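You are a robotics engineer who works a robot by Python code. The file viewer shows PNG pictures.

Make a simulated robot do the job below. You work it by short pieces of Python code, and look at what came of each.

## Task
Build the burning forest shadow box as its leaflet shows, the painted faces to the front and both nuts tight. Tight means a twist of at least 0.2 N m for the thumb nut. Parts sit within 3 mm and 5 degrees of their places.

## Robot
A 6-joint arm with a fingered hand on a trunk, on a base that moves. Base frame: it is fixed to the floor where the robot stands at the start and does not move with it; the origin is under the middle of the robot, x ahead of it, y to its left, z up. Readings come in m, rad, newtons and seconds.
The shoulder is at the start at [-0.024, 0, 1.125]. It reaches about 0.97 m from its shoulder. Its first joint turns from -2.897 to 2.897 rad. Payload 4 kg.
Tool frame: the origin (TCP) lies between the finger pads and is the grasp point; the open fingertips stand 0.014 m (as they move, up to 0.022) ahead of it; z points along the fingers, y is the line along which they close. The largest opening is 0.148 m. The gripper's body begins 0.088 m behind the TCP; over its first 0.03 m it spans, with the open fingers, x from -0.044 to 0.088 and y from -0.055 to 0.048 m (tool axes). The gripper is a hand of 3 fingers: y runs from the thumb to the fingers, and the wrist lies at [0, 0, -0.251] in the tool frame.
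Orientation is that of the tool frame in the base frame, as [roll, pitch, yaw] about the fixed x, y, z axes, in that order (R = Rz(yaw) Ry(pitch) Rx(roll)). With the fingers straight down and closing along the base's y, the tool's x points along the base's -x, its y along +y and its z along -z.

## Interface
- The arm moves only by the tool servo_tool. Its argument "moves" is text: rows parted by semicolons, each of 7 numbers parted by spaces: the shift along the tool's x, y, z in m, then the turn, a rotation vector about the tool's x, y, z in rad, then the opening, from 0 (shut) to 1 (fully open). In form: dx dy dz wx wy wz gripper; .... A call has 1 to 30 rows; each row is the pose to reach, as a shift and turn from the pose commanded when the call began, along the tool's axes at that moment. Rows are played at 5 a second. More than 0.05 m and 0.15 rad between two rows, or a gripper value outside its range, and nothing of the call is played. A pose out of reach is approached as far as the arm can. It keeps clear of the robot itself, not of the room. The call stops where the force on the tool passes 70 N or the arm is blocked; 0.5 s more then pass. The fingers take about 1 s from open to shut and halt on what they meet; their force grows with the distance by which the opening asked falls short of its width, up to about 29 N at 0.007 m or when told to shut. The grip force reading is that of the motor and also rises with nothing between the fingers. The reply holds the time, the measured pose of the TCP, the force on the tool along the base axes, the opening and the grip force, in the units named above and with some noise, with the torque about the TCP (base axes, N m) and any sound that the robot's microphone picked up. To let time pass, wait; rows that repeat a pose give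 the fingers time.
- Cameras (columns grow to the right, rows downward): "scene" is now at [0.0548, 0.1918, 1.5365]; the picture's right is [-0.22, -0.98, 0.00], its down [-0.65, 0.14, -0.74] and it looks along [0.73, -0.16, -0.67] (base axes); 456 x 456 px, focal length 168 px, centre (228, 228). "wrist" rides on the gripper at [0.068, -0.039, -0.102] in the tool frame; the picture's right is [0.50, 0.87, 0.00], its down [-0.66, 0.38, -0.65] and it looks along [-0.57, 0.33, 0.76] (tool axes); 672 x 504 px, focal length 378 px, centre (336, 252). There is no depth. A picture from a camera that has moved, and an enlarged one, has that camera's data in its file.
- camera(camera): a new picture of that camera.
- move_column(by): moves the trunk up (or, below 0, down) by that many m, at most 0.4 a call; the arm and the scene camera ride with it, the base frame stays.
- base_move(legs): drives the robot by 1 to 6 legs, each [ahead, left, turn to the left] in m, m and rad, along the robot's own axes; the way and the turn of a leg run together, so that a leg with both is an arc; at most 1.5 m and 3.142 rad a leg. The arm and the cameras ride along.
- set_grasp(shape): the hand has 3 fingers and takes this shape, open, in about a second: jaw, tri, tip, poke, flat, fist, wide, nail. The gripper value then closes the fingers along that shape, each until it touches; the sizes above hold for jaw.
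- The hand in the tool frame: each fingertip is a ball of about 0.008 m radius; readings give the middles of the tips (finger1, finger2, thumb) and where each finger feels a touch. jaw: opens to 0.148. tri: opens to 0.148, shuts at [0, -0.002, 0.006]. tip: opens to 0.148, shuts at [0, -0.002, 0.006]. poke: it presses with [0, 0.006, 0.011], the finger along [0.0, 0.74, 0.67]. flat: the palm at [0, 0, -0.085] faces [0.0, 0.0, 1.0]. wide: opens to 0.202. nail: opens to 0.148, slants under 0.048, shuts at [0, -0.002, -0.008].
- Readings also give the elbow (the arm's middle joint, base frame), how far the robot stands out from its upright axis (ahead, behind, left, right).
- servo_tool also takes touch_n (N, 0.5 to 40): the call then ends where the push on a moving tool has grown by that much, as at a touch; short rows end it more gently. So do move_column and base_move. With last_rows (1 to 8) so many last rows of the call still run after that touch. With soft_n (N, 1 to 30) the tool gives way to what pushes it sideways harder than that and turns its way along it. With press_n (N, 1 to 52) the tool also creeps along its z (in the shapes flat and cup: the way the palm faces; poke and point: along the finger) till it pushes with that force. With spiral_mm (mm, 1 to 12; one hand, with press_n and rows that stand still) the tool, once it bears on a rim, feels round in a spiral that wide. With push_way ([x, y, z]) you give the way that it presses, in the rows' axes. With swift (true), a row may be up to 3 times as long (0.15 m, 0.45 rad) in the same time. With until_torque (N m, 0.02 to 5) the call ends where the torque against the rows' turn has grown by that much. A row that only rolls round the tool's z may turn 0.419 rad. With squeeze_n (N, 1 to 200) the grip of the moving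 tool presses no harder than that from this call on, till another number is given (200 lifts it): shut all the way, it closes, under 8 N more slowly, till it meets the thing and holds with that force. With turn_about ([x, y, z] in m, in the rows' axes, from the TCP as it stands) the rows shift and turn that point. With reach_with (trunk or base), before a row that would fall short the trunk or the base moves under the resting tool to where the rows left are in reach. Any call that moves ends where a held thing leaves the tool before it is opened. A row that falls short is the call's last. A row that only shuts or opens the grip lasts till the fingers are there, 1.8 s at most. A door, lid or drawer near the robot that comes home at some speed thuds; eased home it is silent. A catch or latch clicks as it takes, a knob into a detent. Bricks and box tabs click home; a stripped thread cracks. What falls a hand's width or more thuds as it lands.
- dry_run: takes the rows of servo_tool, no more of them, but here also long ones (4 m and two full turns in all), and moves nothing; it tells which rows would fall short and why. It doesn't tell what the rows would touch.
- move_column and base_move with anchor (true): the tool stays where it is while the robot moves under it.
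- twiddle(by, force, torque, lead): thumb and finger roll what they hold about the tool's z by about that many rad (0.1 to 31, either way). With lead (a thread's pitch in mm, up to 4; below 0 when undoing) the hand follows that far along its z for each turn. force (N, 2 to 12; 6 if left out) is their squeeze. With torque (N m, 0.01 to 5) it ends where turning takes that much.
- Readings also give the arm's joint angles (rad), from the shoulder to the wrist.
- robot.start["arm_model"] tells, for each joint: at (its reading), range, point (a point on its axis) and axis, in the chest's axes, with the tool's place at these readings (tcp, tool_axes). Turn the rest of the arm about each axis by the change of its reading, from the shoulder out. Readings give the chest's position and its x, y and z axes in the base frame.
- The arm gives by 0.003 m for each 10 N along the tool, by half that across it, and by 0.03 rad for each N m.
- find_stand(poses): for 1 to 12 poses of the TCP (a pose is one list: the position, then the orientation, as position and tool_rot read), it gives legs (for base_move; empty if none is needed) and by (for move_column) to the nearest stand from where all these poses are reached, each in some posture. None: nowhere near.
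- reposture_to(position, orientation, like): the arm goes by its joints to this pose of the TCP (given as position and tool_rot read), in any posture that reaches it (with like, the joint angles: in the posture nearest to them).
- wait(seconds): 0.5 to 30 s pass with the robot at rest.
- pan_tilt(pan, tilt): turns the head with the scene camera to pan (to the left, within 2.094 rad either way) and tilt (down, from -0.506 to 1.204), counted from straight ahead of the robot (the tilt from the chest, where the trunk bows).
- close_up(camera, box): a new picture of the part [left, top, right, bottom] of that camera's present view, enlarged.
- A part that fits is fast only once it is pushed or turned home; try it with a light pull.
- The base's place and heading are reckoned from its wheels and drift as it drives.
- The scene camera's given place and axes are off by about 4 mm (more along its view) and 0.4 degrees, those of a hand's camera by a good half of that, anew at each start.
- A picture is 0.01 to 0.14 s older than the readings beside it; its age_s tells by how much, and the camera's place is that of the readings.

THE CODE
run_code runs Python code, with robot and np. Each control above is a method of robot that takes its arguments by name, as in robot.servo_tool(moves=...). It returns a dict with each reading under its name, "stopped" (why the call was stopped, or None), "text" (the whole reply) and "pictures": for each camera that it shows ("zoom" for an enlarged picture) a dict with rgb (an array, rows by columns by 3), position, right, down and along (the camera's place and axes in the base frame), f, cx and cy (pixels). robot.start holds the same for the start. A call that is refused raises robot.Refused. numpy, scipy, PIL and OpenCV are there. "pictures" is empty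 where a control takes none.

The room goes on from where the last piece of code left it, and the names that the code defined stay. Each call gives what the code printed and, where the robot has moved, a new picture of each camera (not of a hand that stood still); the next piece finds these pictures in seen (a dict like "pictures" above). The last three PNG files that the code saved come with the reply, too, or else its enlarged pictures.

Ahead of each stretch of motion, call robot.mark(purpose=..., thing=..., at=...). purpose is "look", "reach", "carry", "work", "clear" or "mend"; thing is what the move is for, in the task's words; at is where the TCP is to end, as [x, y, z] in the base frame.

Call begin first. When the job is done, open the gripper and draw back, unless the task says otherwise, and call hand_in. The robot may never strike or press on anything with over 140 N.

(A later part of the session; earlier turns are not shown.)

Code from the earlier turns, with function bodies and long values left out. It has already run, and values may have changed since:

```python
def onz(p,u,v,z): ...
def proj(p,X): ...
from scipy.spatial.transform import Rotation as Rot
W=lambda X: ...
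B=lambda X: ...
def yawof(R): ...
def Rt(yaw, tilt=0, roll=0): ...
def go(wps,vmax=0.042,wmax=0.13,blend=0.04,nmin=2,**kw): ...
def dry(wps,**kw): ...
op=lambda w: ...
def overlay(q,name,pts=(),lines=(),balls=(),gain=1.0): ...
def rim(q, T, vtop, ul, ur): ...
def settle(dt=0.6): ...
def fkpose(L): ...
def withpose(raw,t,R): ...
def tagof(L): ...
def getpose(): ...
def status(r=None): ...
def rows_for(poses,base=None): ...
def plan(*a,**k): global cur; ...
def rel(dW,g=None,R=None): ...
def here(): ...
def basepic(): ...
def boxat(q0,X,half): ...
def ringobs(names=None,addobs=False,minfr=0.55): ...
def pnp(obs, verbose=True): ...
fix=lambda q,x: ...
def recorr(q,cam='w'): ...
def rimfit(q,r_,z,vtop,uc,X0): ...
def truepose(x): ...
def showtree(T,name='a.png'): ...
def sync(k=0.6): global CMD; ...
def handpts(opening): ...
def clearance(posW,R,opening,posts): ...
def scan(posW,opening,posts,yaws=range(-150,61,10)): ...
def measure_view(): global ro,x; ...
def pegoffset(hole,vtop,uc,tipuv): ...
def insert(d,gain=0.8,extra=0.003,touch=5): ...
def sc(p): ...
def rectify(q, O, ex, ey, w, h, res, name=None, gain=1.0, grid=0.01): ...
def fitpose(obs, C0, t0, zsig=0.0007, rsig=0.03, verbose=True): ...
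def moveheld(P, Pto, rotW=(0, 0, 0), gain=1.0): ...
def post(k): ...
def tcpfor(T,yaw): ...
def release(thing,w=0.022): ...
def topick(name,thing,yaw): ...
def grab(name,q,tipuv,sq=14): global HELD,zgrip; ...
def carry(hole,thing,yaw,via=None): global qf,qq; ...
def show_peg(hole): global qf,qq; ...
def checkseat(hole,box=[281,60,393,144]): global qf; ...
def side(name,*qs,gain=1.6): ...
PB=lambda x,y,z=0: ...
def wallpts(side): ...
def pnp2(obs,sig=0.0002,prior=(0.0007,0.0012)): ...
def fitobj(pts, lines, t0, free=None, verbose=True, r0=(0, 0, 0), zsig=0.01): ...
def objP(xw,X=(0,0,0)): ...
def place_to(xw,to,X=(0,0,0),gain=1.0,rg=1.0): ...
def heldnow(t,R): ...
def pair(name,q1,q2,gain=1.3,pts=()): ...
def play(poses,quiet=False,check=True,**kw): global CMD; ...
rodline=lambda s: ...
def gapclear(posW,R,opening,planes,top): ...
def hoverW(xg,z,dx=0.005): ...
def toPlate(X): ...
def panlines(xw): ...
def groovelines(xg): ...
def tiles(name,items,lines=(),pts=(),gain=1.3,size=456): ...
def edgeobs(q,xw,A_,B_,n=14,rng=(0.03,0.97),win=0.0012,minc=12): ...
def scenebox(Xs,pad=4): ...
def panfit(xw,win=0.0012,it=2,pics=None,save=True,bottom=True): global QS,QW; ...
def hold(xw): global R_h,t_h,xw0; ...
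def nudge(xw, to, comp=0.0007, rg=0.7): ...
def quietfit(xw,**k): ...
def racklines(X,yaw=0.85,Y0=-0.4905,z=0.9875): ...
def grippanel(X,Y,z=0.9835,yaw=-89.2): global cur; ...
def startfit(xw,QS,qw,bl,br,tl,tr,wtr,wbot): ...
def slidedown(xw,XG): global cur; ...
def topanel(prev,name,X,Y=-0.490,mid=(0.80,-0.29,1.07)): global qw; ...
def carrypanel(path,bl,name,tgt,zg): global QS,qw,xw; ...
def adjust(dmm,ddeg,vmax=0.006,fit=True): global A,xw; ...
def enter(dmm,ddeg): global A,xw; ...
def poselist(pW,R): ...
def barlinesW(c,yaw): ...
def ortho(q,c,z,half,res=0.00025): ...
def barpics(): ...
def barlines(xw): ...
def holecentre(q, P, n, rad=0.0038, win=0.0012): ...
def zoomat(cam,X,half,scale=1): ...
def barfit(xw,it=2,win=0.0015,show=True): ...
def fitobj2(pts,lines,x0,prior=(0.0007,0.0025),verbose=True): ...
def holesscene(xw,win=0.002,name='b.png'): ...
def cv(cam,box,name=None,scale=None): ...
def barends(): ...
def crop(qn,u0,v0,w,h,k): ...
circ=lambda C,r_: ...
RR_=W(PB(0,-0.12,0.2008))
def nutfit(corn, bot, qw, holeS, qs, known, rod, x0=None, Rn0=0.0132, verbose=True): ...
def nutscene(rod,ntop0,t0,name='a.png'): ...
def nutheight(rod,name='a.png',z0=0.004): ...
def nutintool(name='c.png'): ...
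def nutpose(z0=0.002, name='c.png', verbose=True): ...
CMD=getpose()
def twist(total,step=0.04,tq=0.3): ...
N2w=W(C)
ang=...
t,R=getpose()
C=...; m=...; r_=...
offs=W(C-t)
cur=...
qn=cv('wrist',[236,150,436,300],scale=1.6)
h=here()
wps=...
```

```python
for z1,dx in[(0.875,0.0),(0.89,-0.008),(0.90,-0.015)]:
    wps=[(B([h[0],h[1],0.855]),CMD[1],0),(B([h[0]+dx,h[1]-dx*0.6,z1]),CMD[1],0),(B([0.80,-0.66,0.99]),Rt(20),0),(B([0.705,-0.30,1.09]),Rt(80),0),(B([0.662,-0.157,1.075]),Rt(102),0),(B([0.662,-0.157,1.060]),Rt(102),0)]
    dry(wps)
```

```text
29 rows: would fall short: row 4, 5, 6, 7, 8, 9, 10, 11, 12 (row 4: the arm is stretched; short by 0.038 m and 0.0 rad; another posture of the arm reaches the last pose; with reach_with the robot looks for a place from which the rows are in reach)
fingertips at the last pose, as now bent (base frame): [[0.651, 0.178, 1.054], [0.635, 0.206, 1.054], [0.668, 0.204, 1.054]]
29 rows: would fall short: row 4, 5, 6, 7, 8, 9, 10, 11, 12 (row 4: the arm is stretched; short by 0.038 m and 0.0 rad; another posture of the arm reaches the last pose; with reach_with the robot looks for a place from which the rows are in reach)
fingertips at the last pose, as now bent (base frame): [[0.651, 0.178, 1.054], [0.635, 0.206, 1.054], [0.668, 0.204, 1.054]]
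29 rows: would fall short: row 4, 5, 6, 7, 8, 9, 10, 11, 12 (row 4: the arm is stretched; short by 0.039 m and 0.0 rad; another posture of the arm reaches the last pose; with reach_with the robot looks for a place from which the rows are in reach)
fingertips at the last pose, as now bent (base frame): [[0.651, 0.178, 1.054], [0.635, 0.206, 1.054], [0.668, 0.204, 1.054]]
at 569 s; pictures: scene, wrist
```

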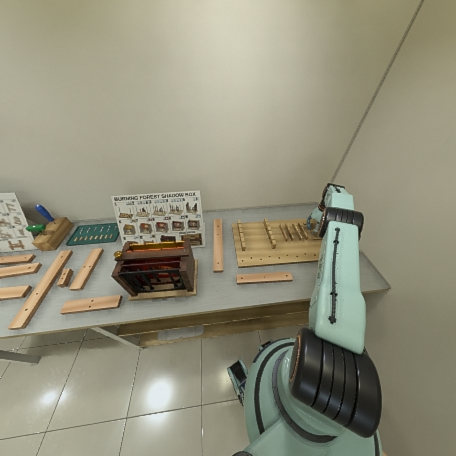

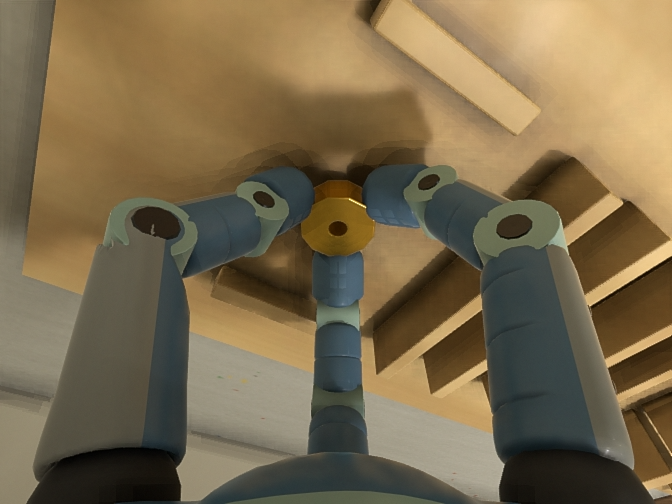

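```python
wps=[([h[0],h[1],0.90],CMD[1],0),([0.80,-0.60,1.04],Rt(35),0),([0.705,-0.28,1.09],Rt(85),0),([0.662,-0.157,1.078],Rt(102),0),([0.662,-0.157,1.060],Rt(102),0)]
dry(wps)
ps=plan(wps)
for p in ps: print(W(p[0]).round(3),yawof(p[1]).round(0))
```

```text
22 rows: every row is in reach
fingertips at the last pose, as now bent (base frame): [[0.679, 0.002, 1.054], [0.664, 0.031, 1.054], [0.696, 0.029, 1.054]]
[ 0.894 -0.832  0.852] [-0.  0.  3.]
[ 0.892 -0.828  0.884] [-0.  0.  3.]
[ 0.883 -0.805  0.916] [-0.  0.  7.]
[ 0.87  -0.772  0.936] [-0.  0. 11.]
[ 0.857 -0.74   0.956] [-0.  0. 16.]
[ 0.843 -0.707  0.976] [-0.  0. 20.]
[ 0.83  -0.674  0.996] [-0.  0. 25.]
[ 0.817 -0.641  1.015] [-0.  0. 29.]
[ 0.803 -0.607  1.033] [-0.  0. 34.]
[ 0.791 -0.57   1.045] [ 0.  0. 40.]
[ 0.78  -0.531  1.051] [ 0.  0. 46.]
[ 0.768 -0.492  1.057] [ 0.  0. 52.]
[ 0.757 -0.454  1.063] [ 0.  0. 58.]
[ 0.745 -0.415  1.069] [ 0.  0. 64.]
[ 0.734 -0.376  1.075] [ 0.  0. 70.]
[ 0.722 -0.338  1.081] [ 0.  0. 76.]
[ 0.711 -0.299  1.086] [ 0.  0. 82.]
[ 0.698 -0.26   1.088] [ 0.  0. 88.]
[ 0.685 -0.222  1.084] [ 0.  0. 93.]
[ 0.671 -0.184  1.081] [ 0.  0. 98.]
[ 0.663 -0.16   1.073] [  0.   0. 102.]
[ 0.662 -0.157  1.06 ] [  0.   0. 102.]
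at 569 s; pictures: scene, wrist
```

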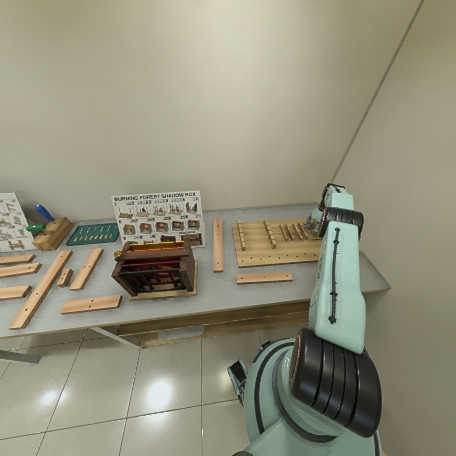

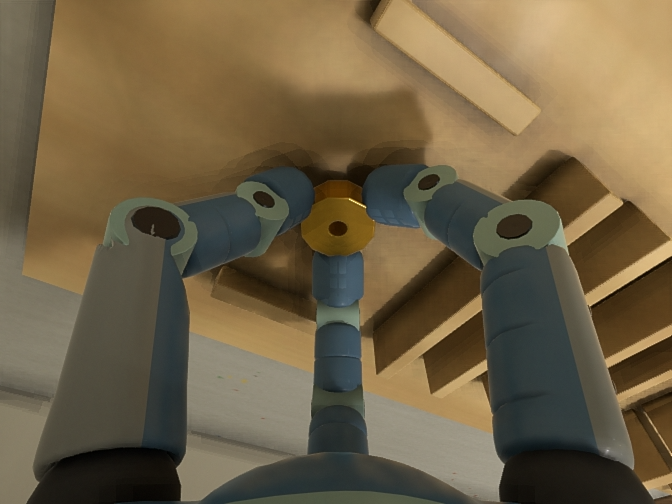

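```python
robot.mark(purpose='carry',thing='second thumb nut',at=list(B([0.662,-0.157,1.033])))
go(wps,vmax=0.036)
print(cur['text'])
qs=zoomat('scene',B(RR_+[0,0,0.02]),12,2);overlay(qs,'a.png',pts=[B(RR_)],gain=1.3)
qw=cv('wrist',[276,170,396,290],'b.png',scale=1.5)
```

```text
t 574.8 pos [ 0.6621 -0.1563  1.0606] rpy [  0.14  -0.15 102.16] F [-0.1 -0.1 -0.7] T [-0.02 -0.03 -0.04] open 0.0223 grip 7.0 q7 -2.623 stop None
    ['touch: [[0.0113, 0.0043, 0.005], [-0.0123, 0.0062, 0.0049], [0.0017, -0.013, 0.0067]]']
    err [0.1 0.7 0.6] [ 0.14 -0.15  0.16]
clock: 574.8
position: [0.6821, 0.0215, 1.06]
tool_rot: [3.138, 0.001, -1.096]
wrist_force: [-0.1, -0.1, -0.7]
wrist_torque: [-0.01, -0.03, -0.04]
opening: 0.0223
grip_force: 7.0
shape: tip
fingertips: [[0.0162, 0.0088, 0.005], [-0.0163, 0.0093, 0.0048], [0.0002, -0.0177, 0.0057]]
touch: [[0.0113, 0.0043, 0.005], [-0.0123, 0.0062, 0.0049], [0.0017, -0.013, 0.0067]]
joint angles: [-0.319, 0.279, 0.0, 1.7, -0.044, 1.038, -2.623]
elbow: [0.5052, -0.2454, 1.4532]
joints allow a turn about the tool's z of: [5.585, -0.349]
trunk travel left (down, up): [-0.275, 0.042]
robot x, y, heading: [0.4095, -0.3706, 0.656]
stands out: [0.515, 0.278, 0.359, 0.26]
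chest position: [0.3688, -0.4056, 1.1295]
chest axes: [[0.7867, 0.603, -0.1322], [-0.6083, 0.7937, 0.0], [0.1049, 0.0805, 0.9912]]
head pan, tilt: [-0.471, 0.801]
stops so far: 1
at 575 s; pictures: scene, wrist, a.png, b.png
```

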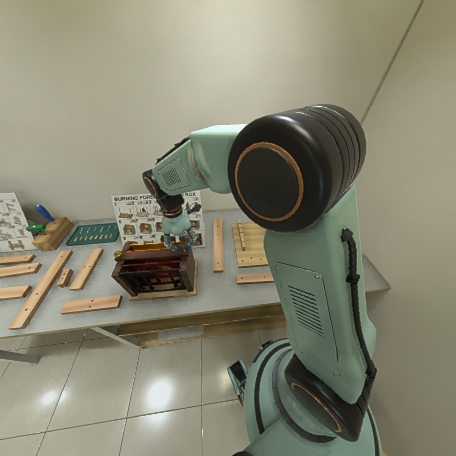

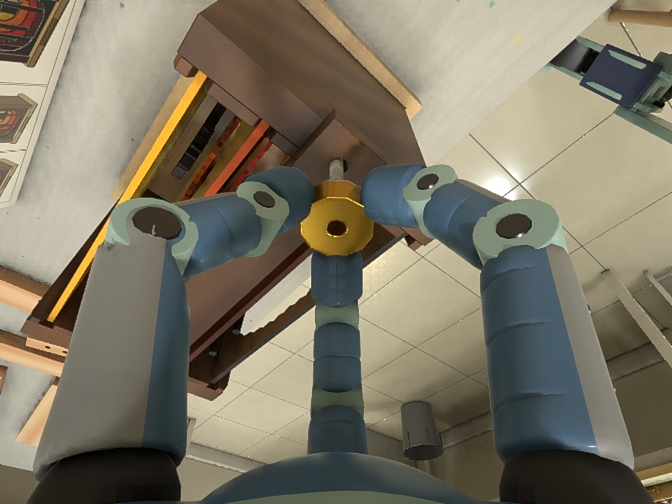

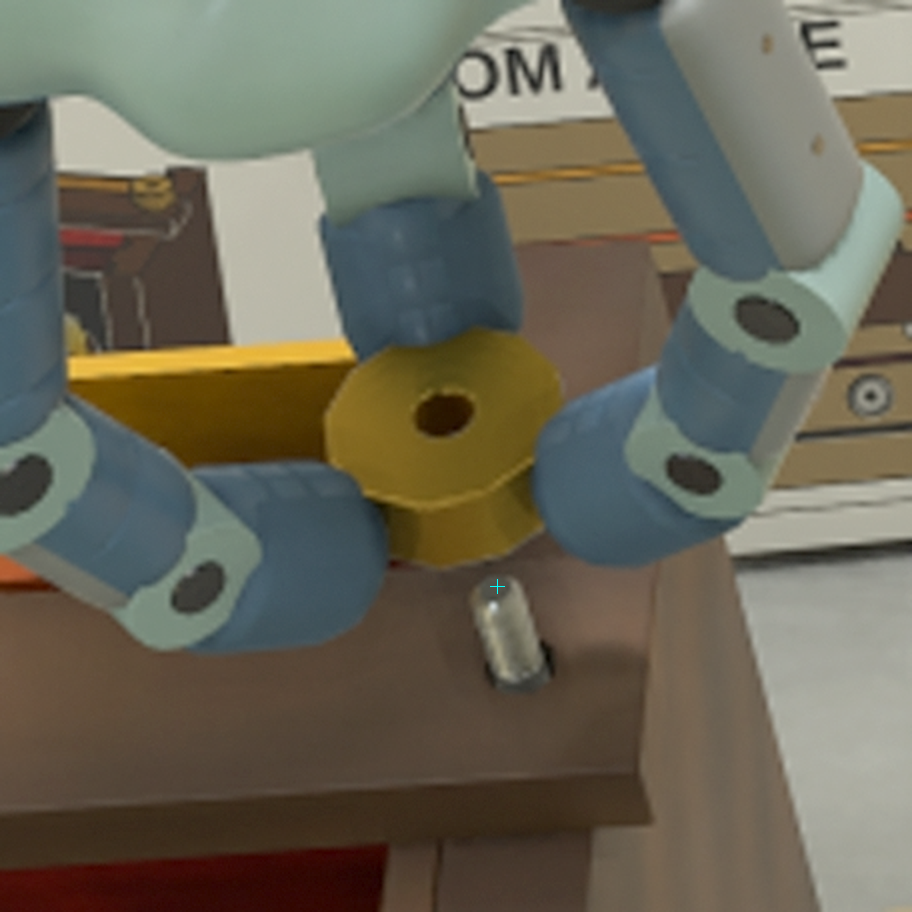

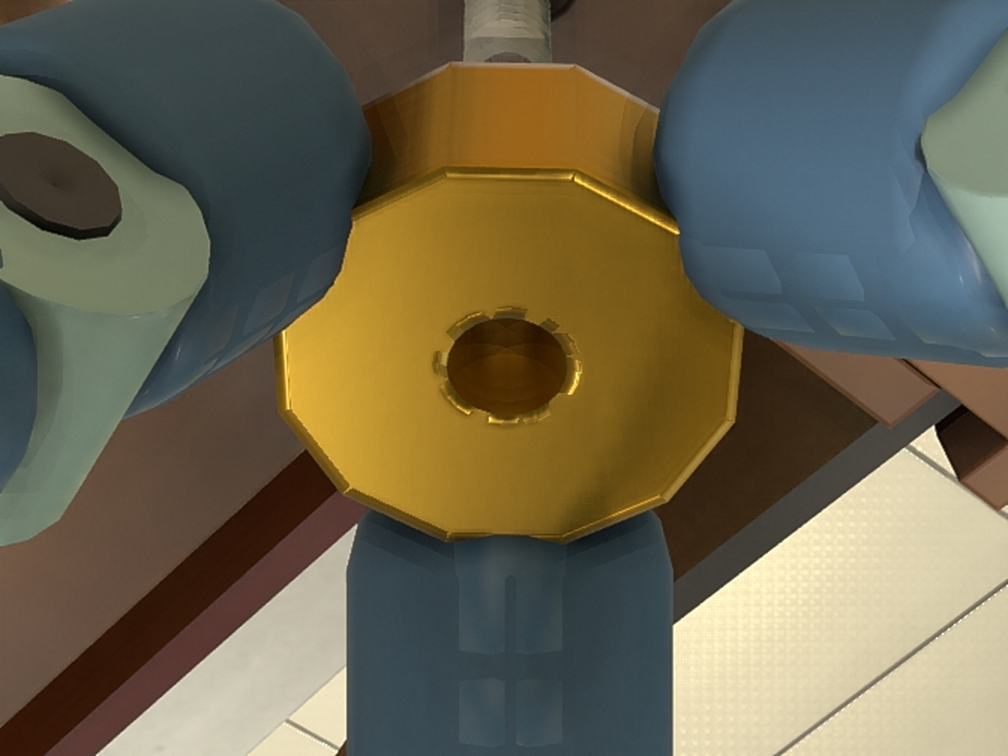

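```python
qw2=cv('wrist',[306,145,366,205],'c.png',scale=1.5)
t,R=getpose()
print(W(qw['position']),W(qs['position']))
def lat(q,uvN,uvR,zN,zR):
    N=W(onz(q,*uvN,zN));Rr=W(onz(q,*uvR,zR));o=W(q['position']);d=(Rr-o)[:2];d/=np.linalg.norm(d);n=np.array([-d[1],d[0]])
    print('dir',d.round(3),'N',N.round(4),'R',Rr.round(4),'along',((N-Rr)[:2]@d*1000).round(2),'lateral',((N-Rr)[:2]@n*1000).round(2));return n,(N-Rr)[:2]@n
pred=t+R@np.array([0,0,0.0016])
C,r_,m=holecentre(qs,pred+B([0.002,0,0]),np.array([0,0,1.]),rad=0.0033,win=0.002);C,r_,m=holecentre(qs,C,np.array([0,0,1.]),rad=0.0033,win=0.001);print(proj(qs,C),r_,m)
n1,l1=lat(qs,proj(qs,C),(497.5,587.5),pred[2],RR_[2])
n2,l2=lat(qw,(507.5,368.5),(507,66),pred[2],RR_[2])
print(np.linalg.solve([n1,n2],[l1,l2])*1000)
qs2=zoomat('scene',B(RR_+[0,0,-0.005]),5,2);overlay(qs2,'a.png',pts=[B(RR_),B(RR_-[0,0,0.0147])],lines=[circ(B(RR_-[0,0,0.0147]),0.003),circ(B(RR_-[0,0,0.003]),0.003)],gain=1.3)
```

```text
[ 0.7177 -0.2164  1.1631] [ 0.2738 -0.2886  1.5347]
[443.6965 414.6328] 0.003220812140729496 36
dir [0.947 0.321] N [ 0.664  -0.1563  1.059 ] R [ 0.6644 -0.1562  1.0262] along -0.43 lateral 0.03
dir [-0.676  0.736] N [ 0.6633 -0.1571  1.059 ] R [ 0.663  -0.1569  1.0262] along -0.35 lateral -0.08
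[0.0535 0.0544]
at 575 s; pictures: c.png, a.png
```

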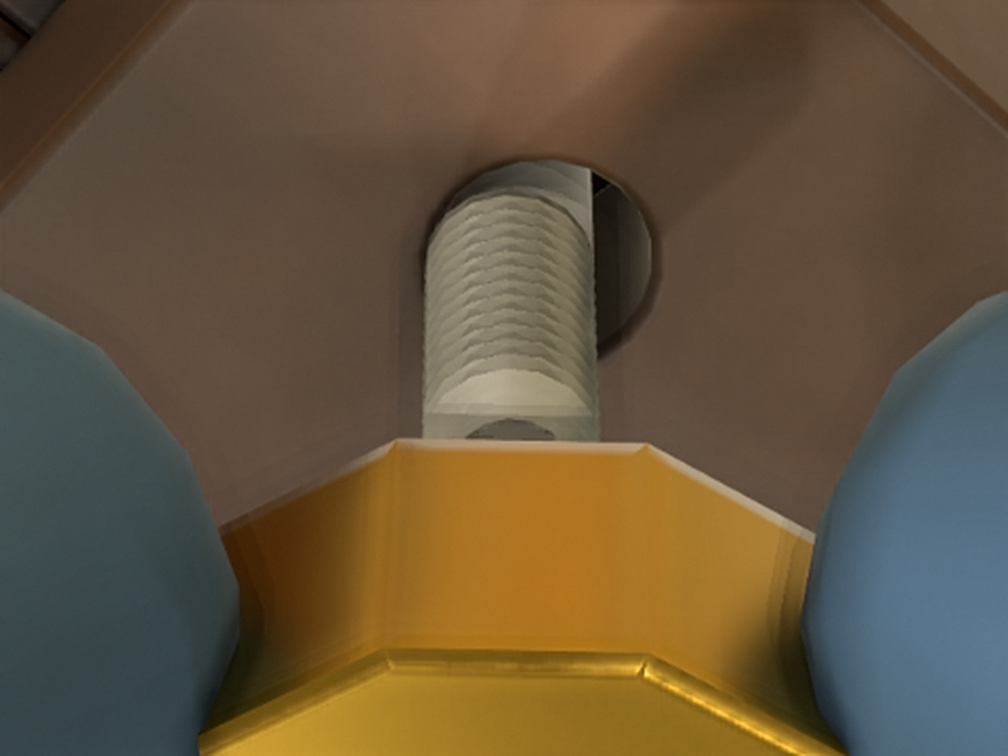

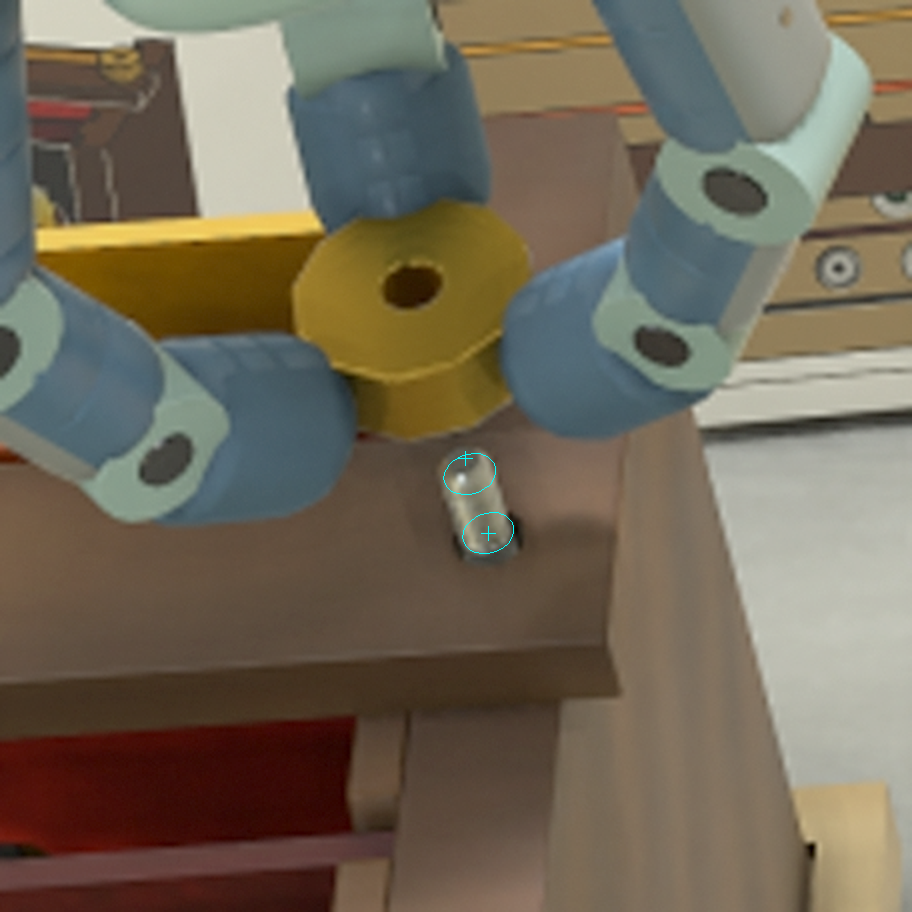

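```python
t0=getpose()[0];ntop0=B([0.6644,-0.1562,1.059])
zs=np.r_[np.linspace(0.004,0.016,4),np.linspace(0.018,0.030,9)]
play([rel([0,0,-z]) for z in zs],check=False,touch_n=2.5)
print(cur['text'][:300])
P=nutheight(RR_,z0=0.006)
```

```text
t 577.9 pos [ 0.6621 -0.1565  1.0337] rpy [  0.21  -0.14 102.05] F [-1.4  1.3 -0.1] T [ 0.06 -0.03  0.01] open 0.0238 grip 8.3 q7 -2.621 stop stopped in row 13: the force on the tool changed by as much as was asked; the commanded pose now lies on the row's line, as far along as the tool got
    ['touch: [[0.0108, 0.0052, 0.005], [-0.0119, 0.0072, 0.0052], [0.0016, -0.0134, 0.0052]]', "stopped in row 13: the force on the tool changed by as much as was asked; the commanded pose now lies on the row's line, as far along as the tool got"]
    err [0. 0. 0.] [0. 0. 0.]
clock: 577.9
position: [0.6802, 0.0224, 1.0344]
tool_rot: [3.137, 0.003, -1.1]
wrist_force: [-1.7, 0.9, -0.1]
wrist_torque: [0.06, -0.01, 0.01]
opening: 0.0238
grip_force: 8.3
shape: tip
fingertips: [[0.0162, 0.0088, 0.005], [-0.0167, 0.0093, 0.0054], [0.0009, -0.0178, 0.0049]]
touch: [[0.0108, 0.00
nut top - rod tip [-0.14  0.41  5.93] 36
at 578 s; pictures: scene, wrist, a.png
```

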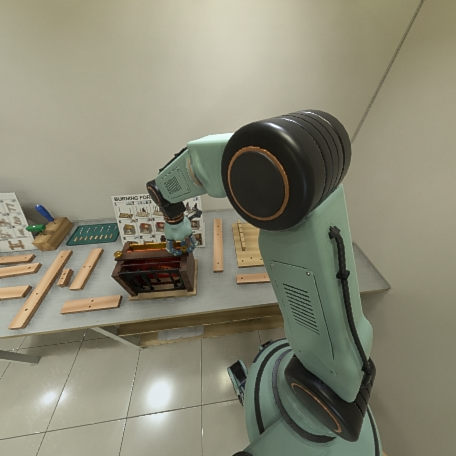

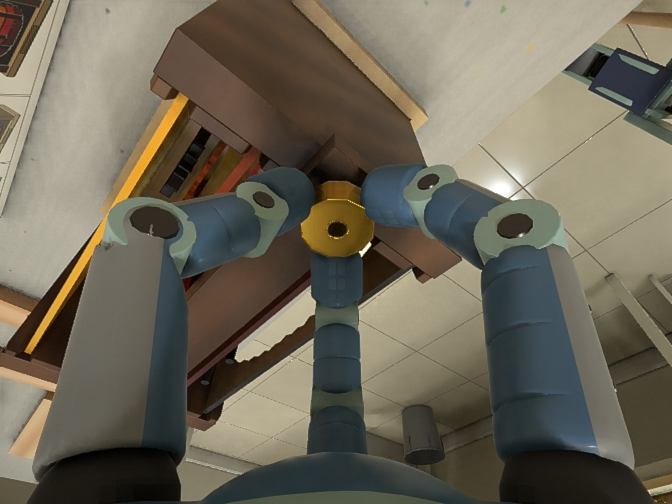

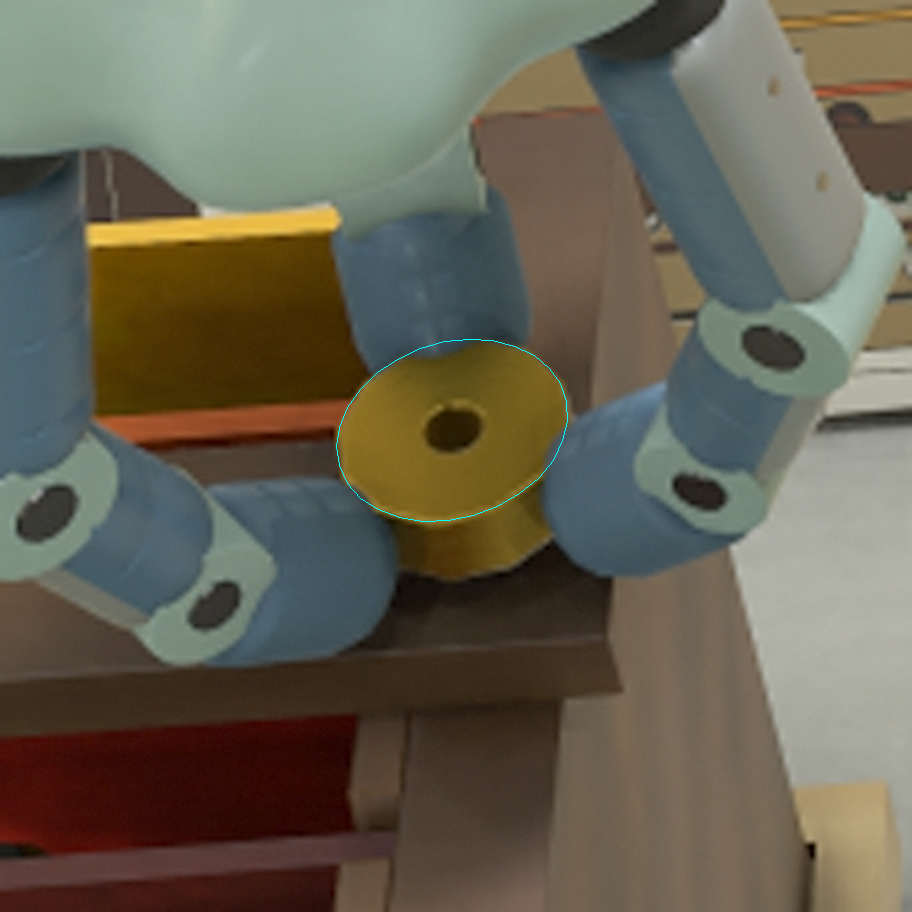

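```python
robot.mark(purpose='work',thing='second thumb nut',at=list(B([0.662,-0.1565,1.030])))
def ramp(total,step):
    N=2
    while True:
        v=np.minimum(np.minimum(np.arange(1,N+1)/2.0,np.arange(N,0,-1)/2.0),1.0)
        if v.sum()*step>=abs(total): break
        N+=1
    return np.cumsum(v)/v.sum()*total
def stroke(total,dz,step=0.38,g=0,**kw):
    t0,R0=CMD
    return play([(t0+np.array([0,0,dz*a/total]),R0@Rot.from_rotvec([0,0,a]).as_matrix(),g) for a in ramp(total,step)],check=False,**kw)
R_start=CMD[1].copy();t_start=CMD[0].copy()
stroke(5.24,-0.0010,until_torque=0.2)
print(cur['text'][:420])
P=nutheight(RR_,z0=0.005)
nutpose()
```

```text
t 581.2 pos [ 0.6621 -0.1563  1.0337] rpy [ -0.23  -0.18 161.73] F [ 1.2  2.2 -0.1] T [ 0.04 -0.01  0.03] open 0.0228 grip 9.7 q7 2.62 stop None
    ['touch: [[0.0113, 0.0049, 0.0042], [-0.011, 0.0072, 0.005], [0.0011, -0.0123, 0.006]]']
    err [0.  0.2 1.1] [-0.22  0.07 -0.09]
clock: 581.2
position: [0.6797, 0.0231, 1.0333]
tool_rot: [-3.139, 0.004, -0.057]
wrist_force: [0.6, 2.4, -0.1]
wrist_torque: [0.04, 0.0, 0.03]
opening: 0.0228
grip_force: 9.7
shape: tip
fingertips: [[0.0162, 0.0088, 0.005], [-0.015, 0.009, 0.0051], [-0.0001, -0.018, 0.0062]]
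touch: [[0.0113, 0.0049, 0.0042], [-0.011, 0.0072, 0.005], [0.0011, -0.0123, 0.006]]
joint angles: [-0.316, 0.309, 0.0, 1.738, -0.044, 0.967, 2
nut top - rod tip [ 0.18 -0.54  3.33] 35
nut top in tool [ 0.87 -0.84  1.4 ] turn W 27.6 offset W [1.09 0.53 0.  ]
at 581 s; pictures: scene, wrist, a.png, c.png
```

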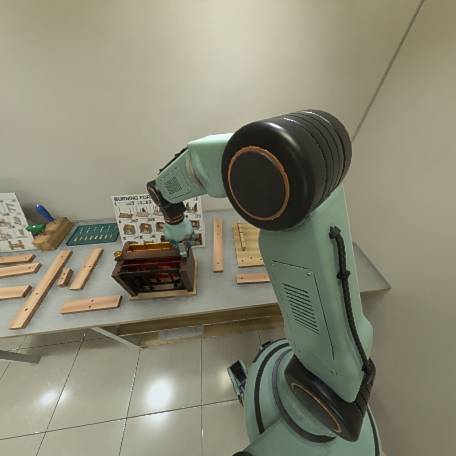

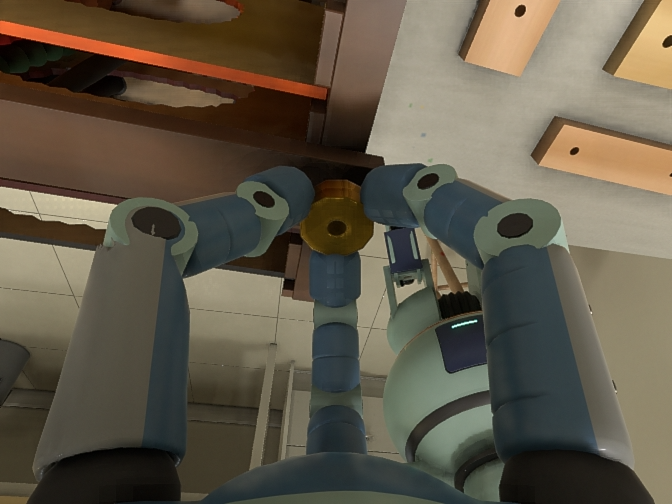

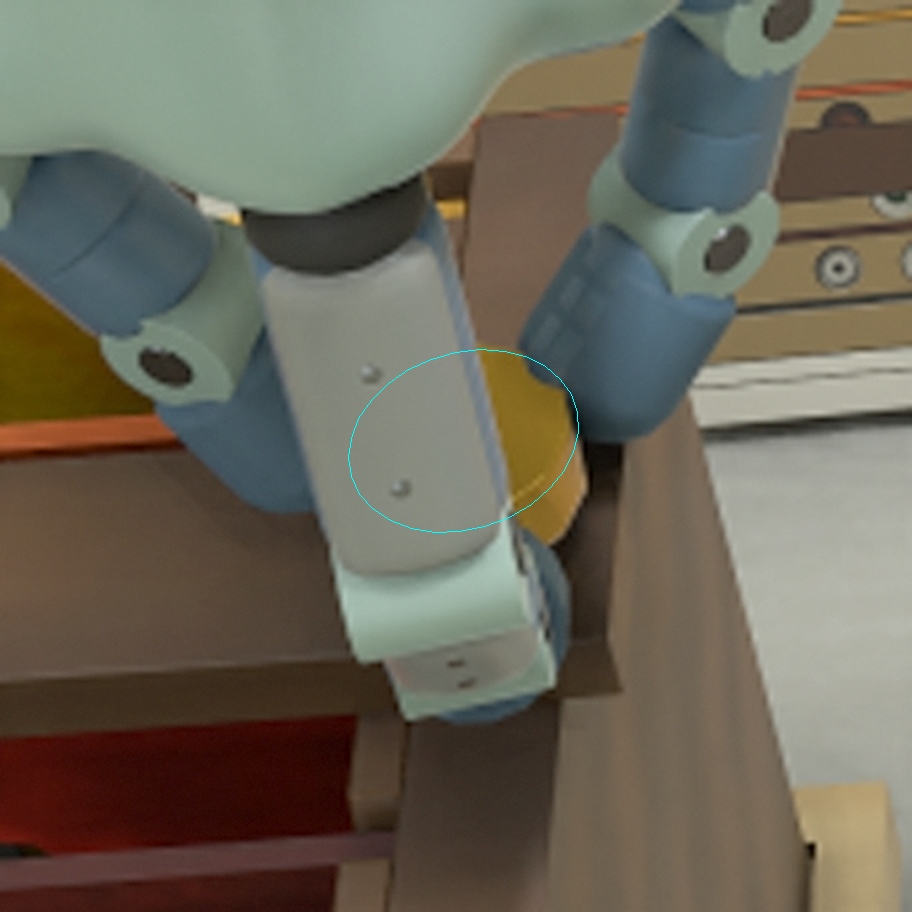

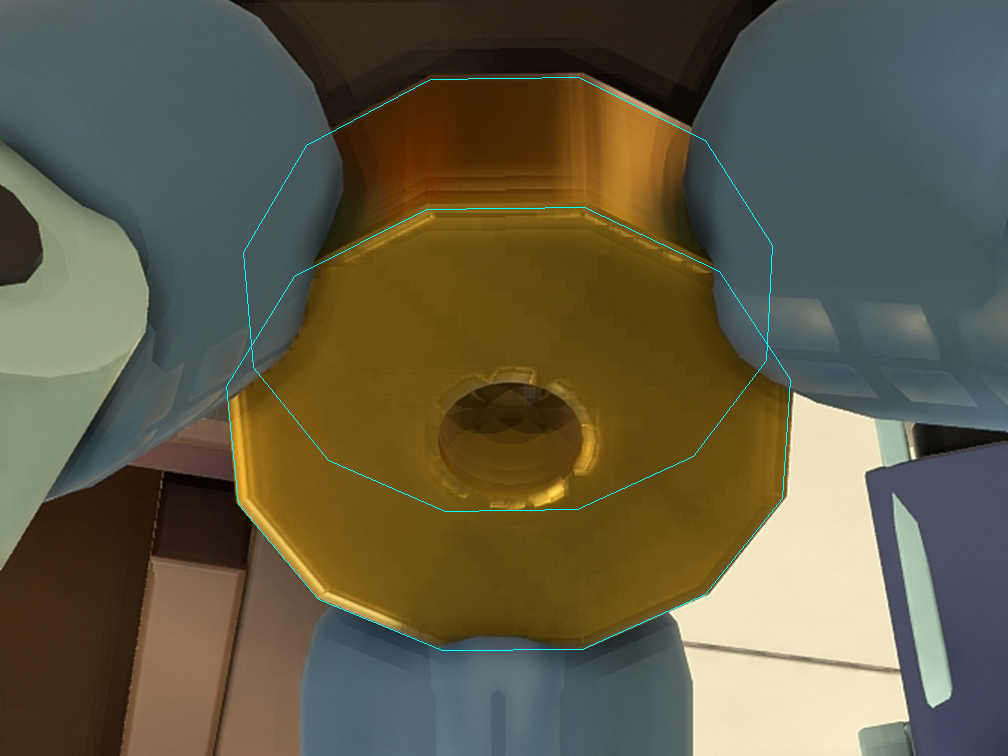

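```python
def back(total,d=(0,0,0),w=0.037):
    t0,R0=CMD;d=B(d)
    ps=[(t0,R0,op(w))]+[(t0+d*a/total,R0@Rot.from_rotvec([0,0,-a]).as_matrix(),op(w)) for a in ramp(total,0.41)]
    ps.append((ps[-1][0],ps[-1][1],0))
    return play(ps,check=False)
back(np.radians(300),d=(0,0.0005,0))
print(cur['text'][:420])
P=nutheight(RR_,z0=0.005)
nutpose()
```

```text
t 586.3 pos [ 0.6618 -0.1573  1.0321] rpy [  0.08   0.08 101.8 ] F [ 0.3 -0.4 -0.6] T [-0.01 -0.02 -0.04] open 0.0212 grip 9.7 q7 -2.611 stop None
    ['touch: [[0.0098, 0.0054, 0.0056], [-0.0103, 0.0073, 0.0057], [-0.0016, -0.0138, 0.0059]]']
    err [-0.3 -1.3 -0.6] [-0.12  0.22 -0.02]
clock: 586.3
position: [0.6801, 0.0195, 1.0311]
tool_rot: [3.139, -0.001, -1.101]
wrist_force: [0.4, -0.3, -0.6]
wrist_torque: [-0.01, -0.02, -0.04]
opening: 0.0212
grip_force: 9.7
shape: tip
fingertips: [[0.0151, 0.0083, 0.0068], [-0.0162, 0.009, 0.0059], [-0.0002, -0.0186, 0.0061]]
touch: [[0.0098, 0.0054, 0.0056], [-0.0103, 0.0073, 0.0057], [-0.0016, -0.0138, 0.0059]]
joint angles: [-0.318, 0.311, 0.0, 1.74, -0.05
nut top - rod tip [-0.13  0.38  5.09] 36
nut top in tool [-0.89 -0.9   1.45] turn W 27.8 offset W [ 0.7   1.05 -0.  ]
at 586 s; pictures: scene, wrist, a.png, c.png
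```

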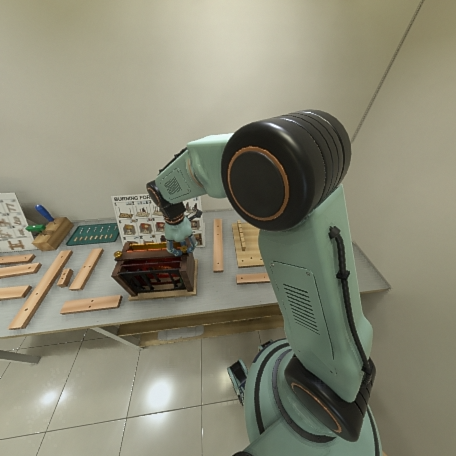

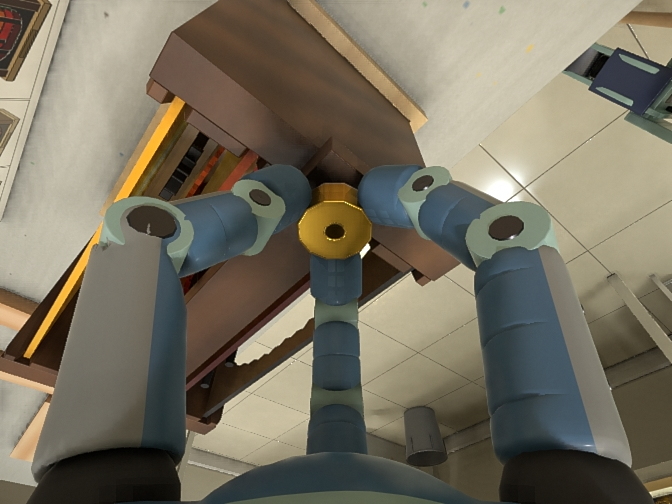

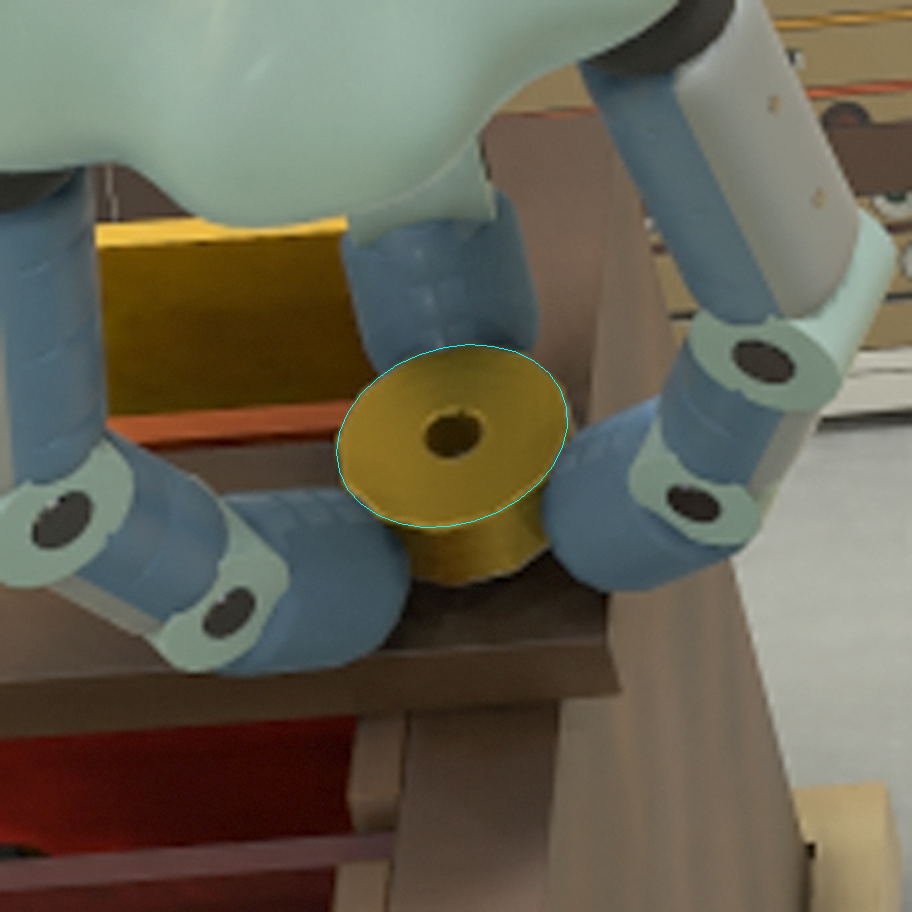

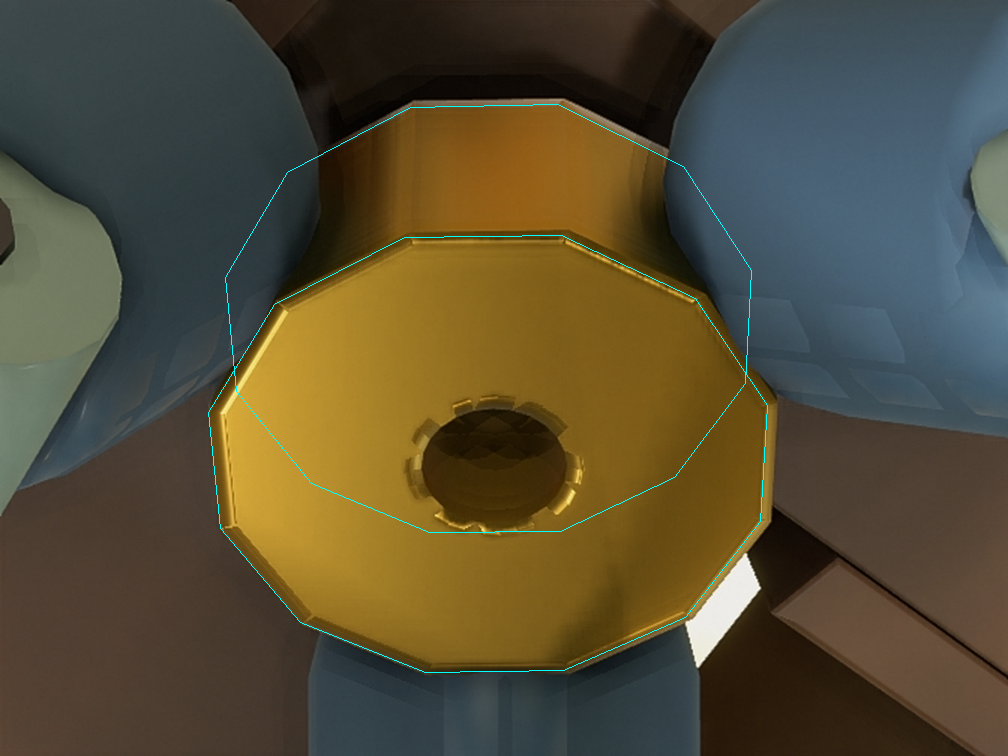

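```python
for k in range(3):
    stroke(np.radians(300),-0.0006,until_torque=0.15)
    if cur['stopped']: break
    back(np.radians(300),d=(0,0.0002 if k==0 else 0,0))
    P=nutheight(RR_,z0=0.0042-0.00083*k)
    if cur['stopped'] or here()[2]<1.0292: break
nutpose()
```

```text
t 589.9 pos [ 0.6629 -0.1563  1.0321] rpy [ -0.03   0.05 161.62] F [ 2.3 -0.5  0. ] T [ 0.   -0.02  0.04] open 0.0207 grip 10.4 q7 2.628 stop None
    ['touch: [[0.0103, 0.0062, 0.0062], [-0.0123, 0.0079, 0.0065], [-0.0026, -0.0137, 0.0059]]']
    err [ 0.7 -0.3  0. ] [-0.02  0.29 -0.2 ]
t 595.0 pos [ 0.662  -0.1564  1.0316] rpy [ -0.2   -0.03 101.49] F [ 0.1 -0.9  0. ] T [-0.01 -0.02 -0.04] open 0.0213 grip 7.0 q7 -2.604 stop None
    ['touch: [[0.0117, 0.0067, 0.0061], [-0.0111, 0.0052, 0.0057], [0.0, -0.0129, 0.0061]]']
    err [-0.1 -0.6 -0.5] [-0.4   0.1  -0.33]
nut top - rod tip [-0.12  0.36  4.24] 36
t 598.5 pos [ 0.6613 -0.1571  1.0301] rpy [  0.02  -0.29 161.73] F [-0.1 -2.  -0.4] T [0.   0.   0.08] open 0.022 grip 7.0 q7 2.621 stop None
    ['touch: [[0.0114, 0.0051, 0.0064], [-0.0108, 0.0047, 0.0061], [0.0002, -0.0135, 0.0052]]']
    err [-0.9 -1.3 -1.4] [ 0.04 -0.05 -0.09]
t 603.9 pos [ 0.662  -0.1554  1.0305] rpy [  0.13  -0.   101.91] F [0.7 0.6 0.5] T [ 0.   -0.02 -0.02] open 0.0237 grip 7.2 q7 -2.613 stop None
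    ['touch: [[0.0119, 0.0061, 0.0047], [-0.0099, 0.0073, 0.0062], [0.0008, -0.0126, 0.0049]]']
    err [-0.1  0.4 -0.9] [-0.08  0.13  0.09]
nut top - rod tip [-0.14  0.4   3.34] 36
t 607.4 pos [ 0.6608 -0.1561  1.0304] rpy [ -0.13  -0.22 161.84] F [ 0.4 -0.1 -0.5] T [-0.02 -0.01  0.04] open 0.0228 grip 7.1 q7 2.621 stop None
    ['touch: [[0.0114, 0.007, 0.005], [-0.0099, 0.0074, 0.0053], [0.001, -0.0132, 0.0049]]']
    err [-1.3 -0.3 -0.4] [-0.12  0.03  0.02]
t 612.5 pos [ 0.6622 -0.1561  1.0306] rpy [  0.03  -0.06 102.03] F [ 0.   0.1 -1. ] T [-0.01 -0.04  0.03] open 0.0211 grip 10.0 q7 -2.616 stop None
    ['touch: [[0.0107, 0.0088, 0.0061], [-0.0107, 0.006, 0.0058], [-0.0017, -0.0137, 0.0064]]']
    err [ 0.1 -0.3 -0.3] [-0.17  0.08  0.21]
nut top - rod tip [-0.13  0.38  2.56] 36
nut top in tool [ 0.09 -0.36  2.38] turn W 4.0 offset W [ 0.37 -0.01 -0.  ]
at 612 s; pictures: scene, wrist, a.png, c.png
```

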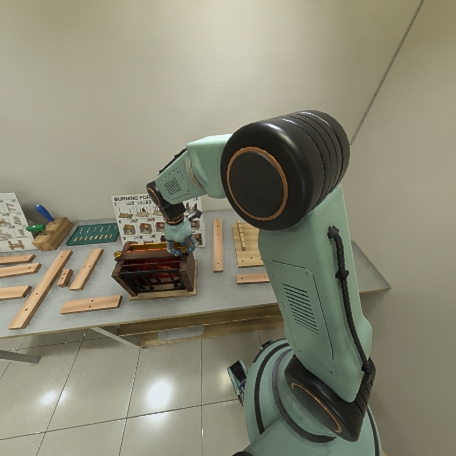

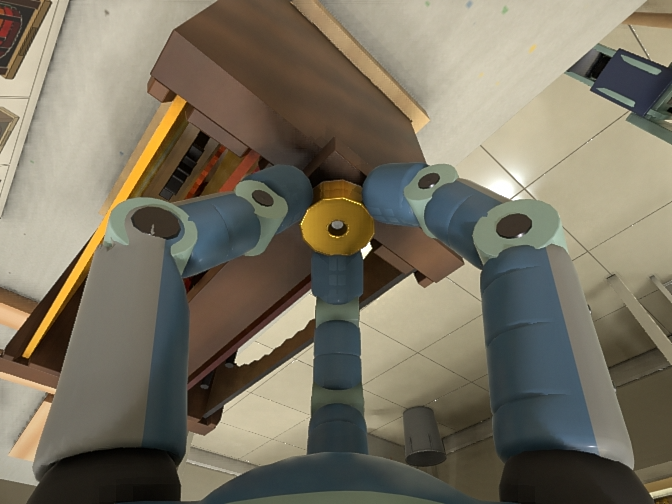

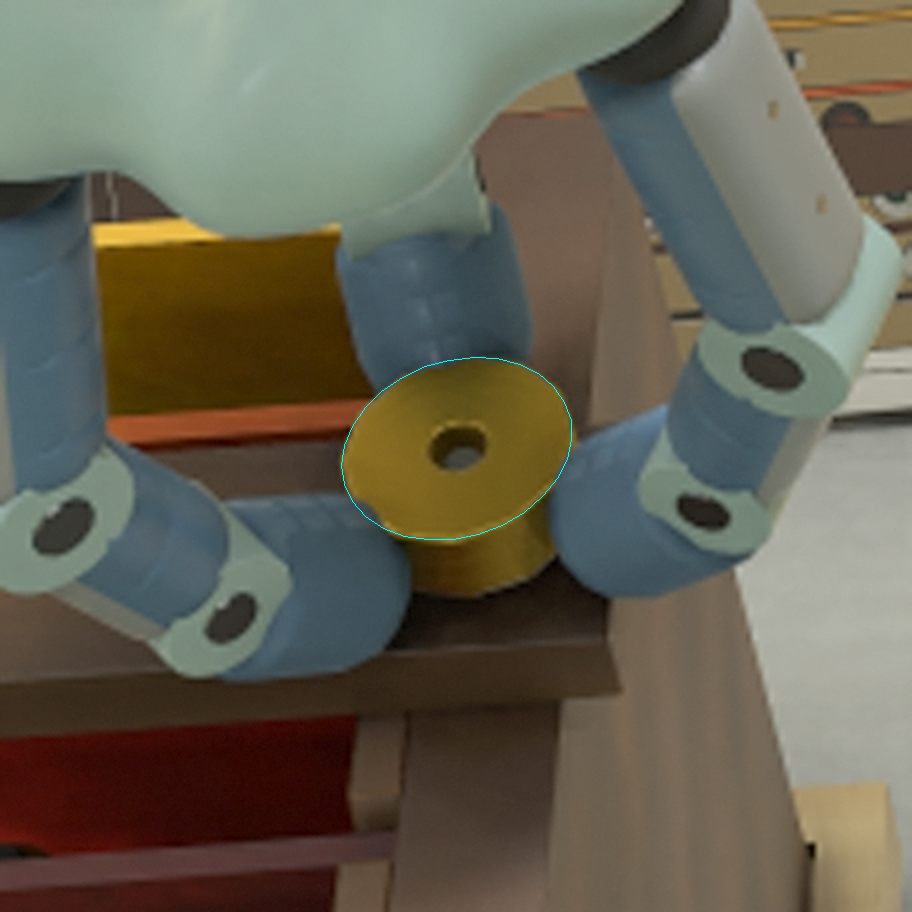

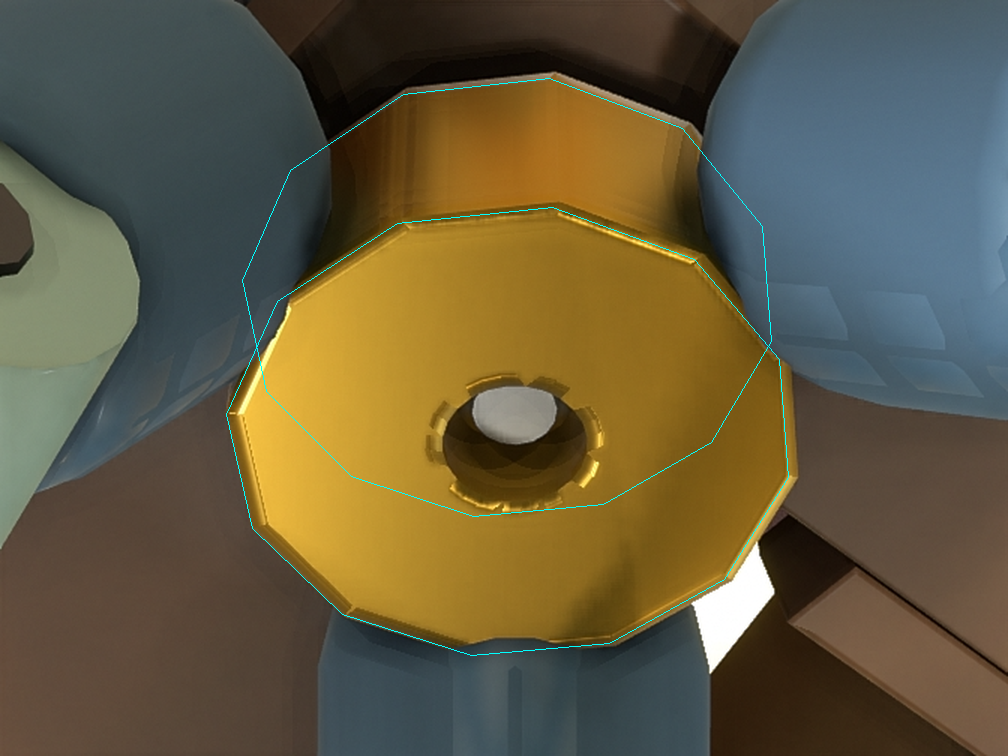

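```python
stroke(np.radians(300),-0.0005,step=0.22,until_torque=0.15)
print(cur['text'][:500])
nutpose()
```

```text
t 618.4 pos [ 0.6625 -0.1558  1.0302] rpy [  0.06  -0.01 161.86] F [ 2.  -0.1  0.3] T [-0.   -0.05  0.05] open 0.021 grip 10.1 q7 2.625 stop None
    ['touch: [[0.0106, 0.0091, 0.0062], [-0.0102, 0.0076, 0.0061], [-0.0016, -0.0131, 0.0052]]']
    err [ 0.4  0.  -0.2] [0.07 0.23 0.04]
clock: 618.4
position: [0.6809, 0.0227, 1.0289]
tool_rot: [3.14, 0.001, -0.055]
wrist_force: [2.0, 0.4, 0.3]
wrist_torque: [0.01, -0.05, 0.05]
opening: 0.021
grip_force: 10.1
shape: tip
fingertips: [[0.0159, 0.0086, 0.0062], [-0.0149, 0.0091, 0.0056], [0.0005, -0.0177, 0.0059]]
touch: [[0.0106, 0.0091, 0.0062], [-0.0102, 0.0076, 0.0061], [-0.0016, -0.0131, 0.0052]]
joint angles: [-0.319, 0.316, 0.0, 1.738, -0.051, 0.963, 2.625]
elbow: [0.5155, -0.2363, 1.4442]
joints allow a turn about the tool'
nut top in tool [ 0.67 -0.2   1.39] turn W 6.2 offset W [ 0.7  -0.02 -0.  ]
at 618 s; pictures: scene, wrist, c.png
```

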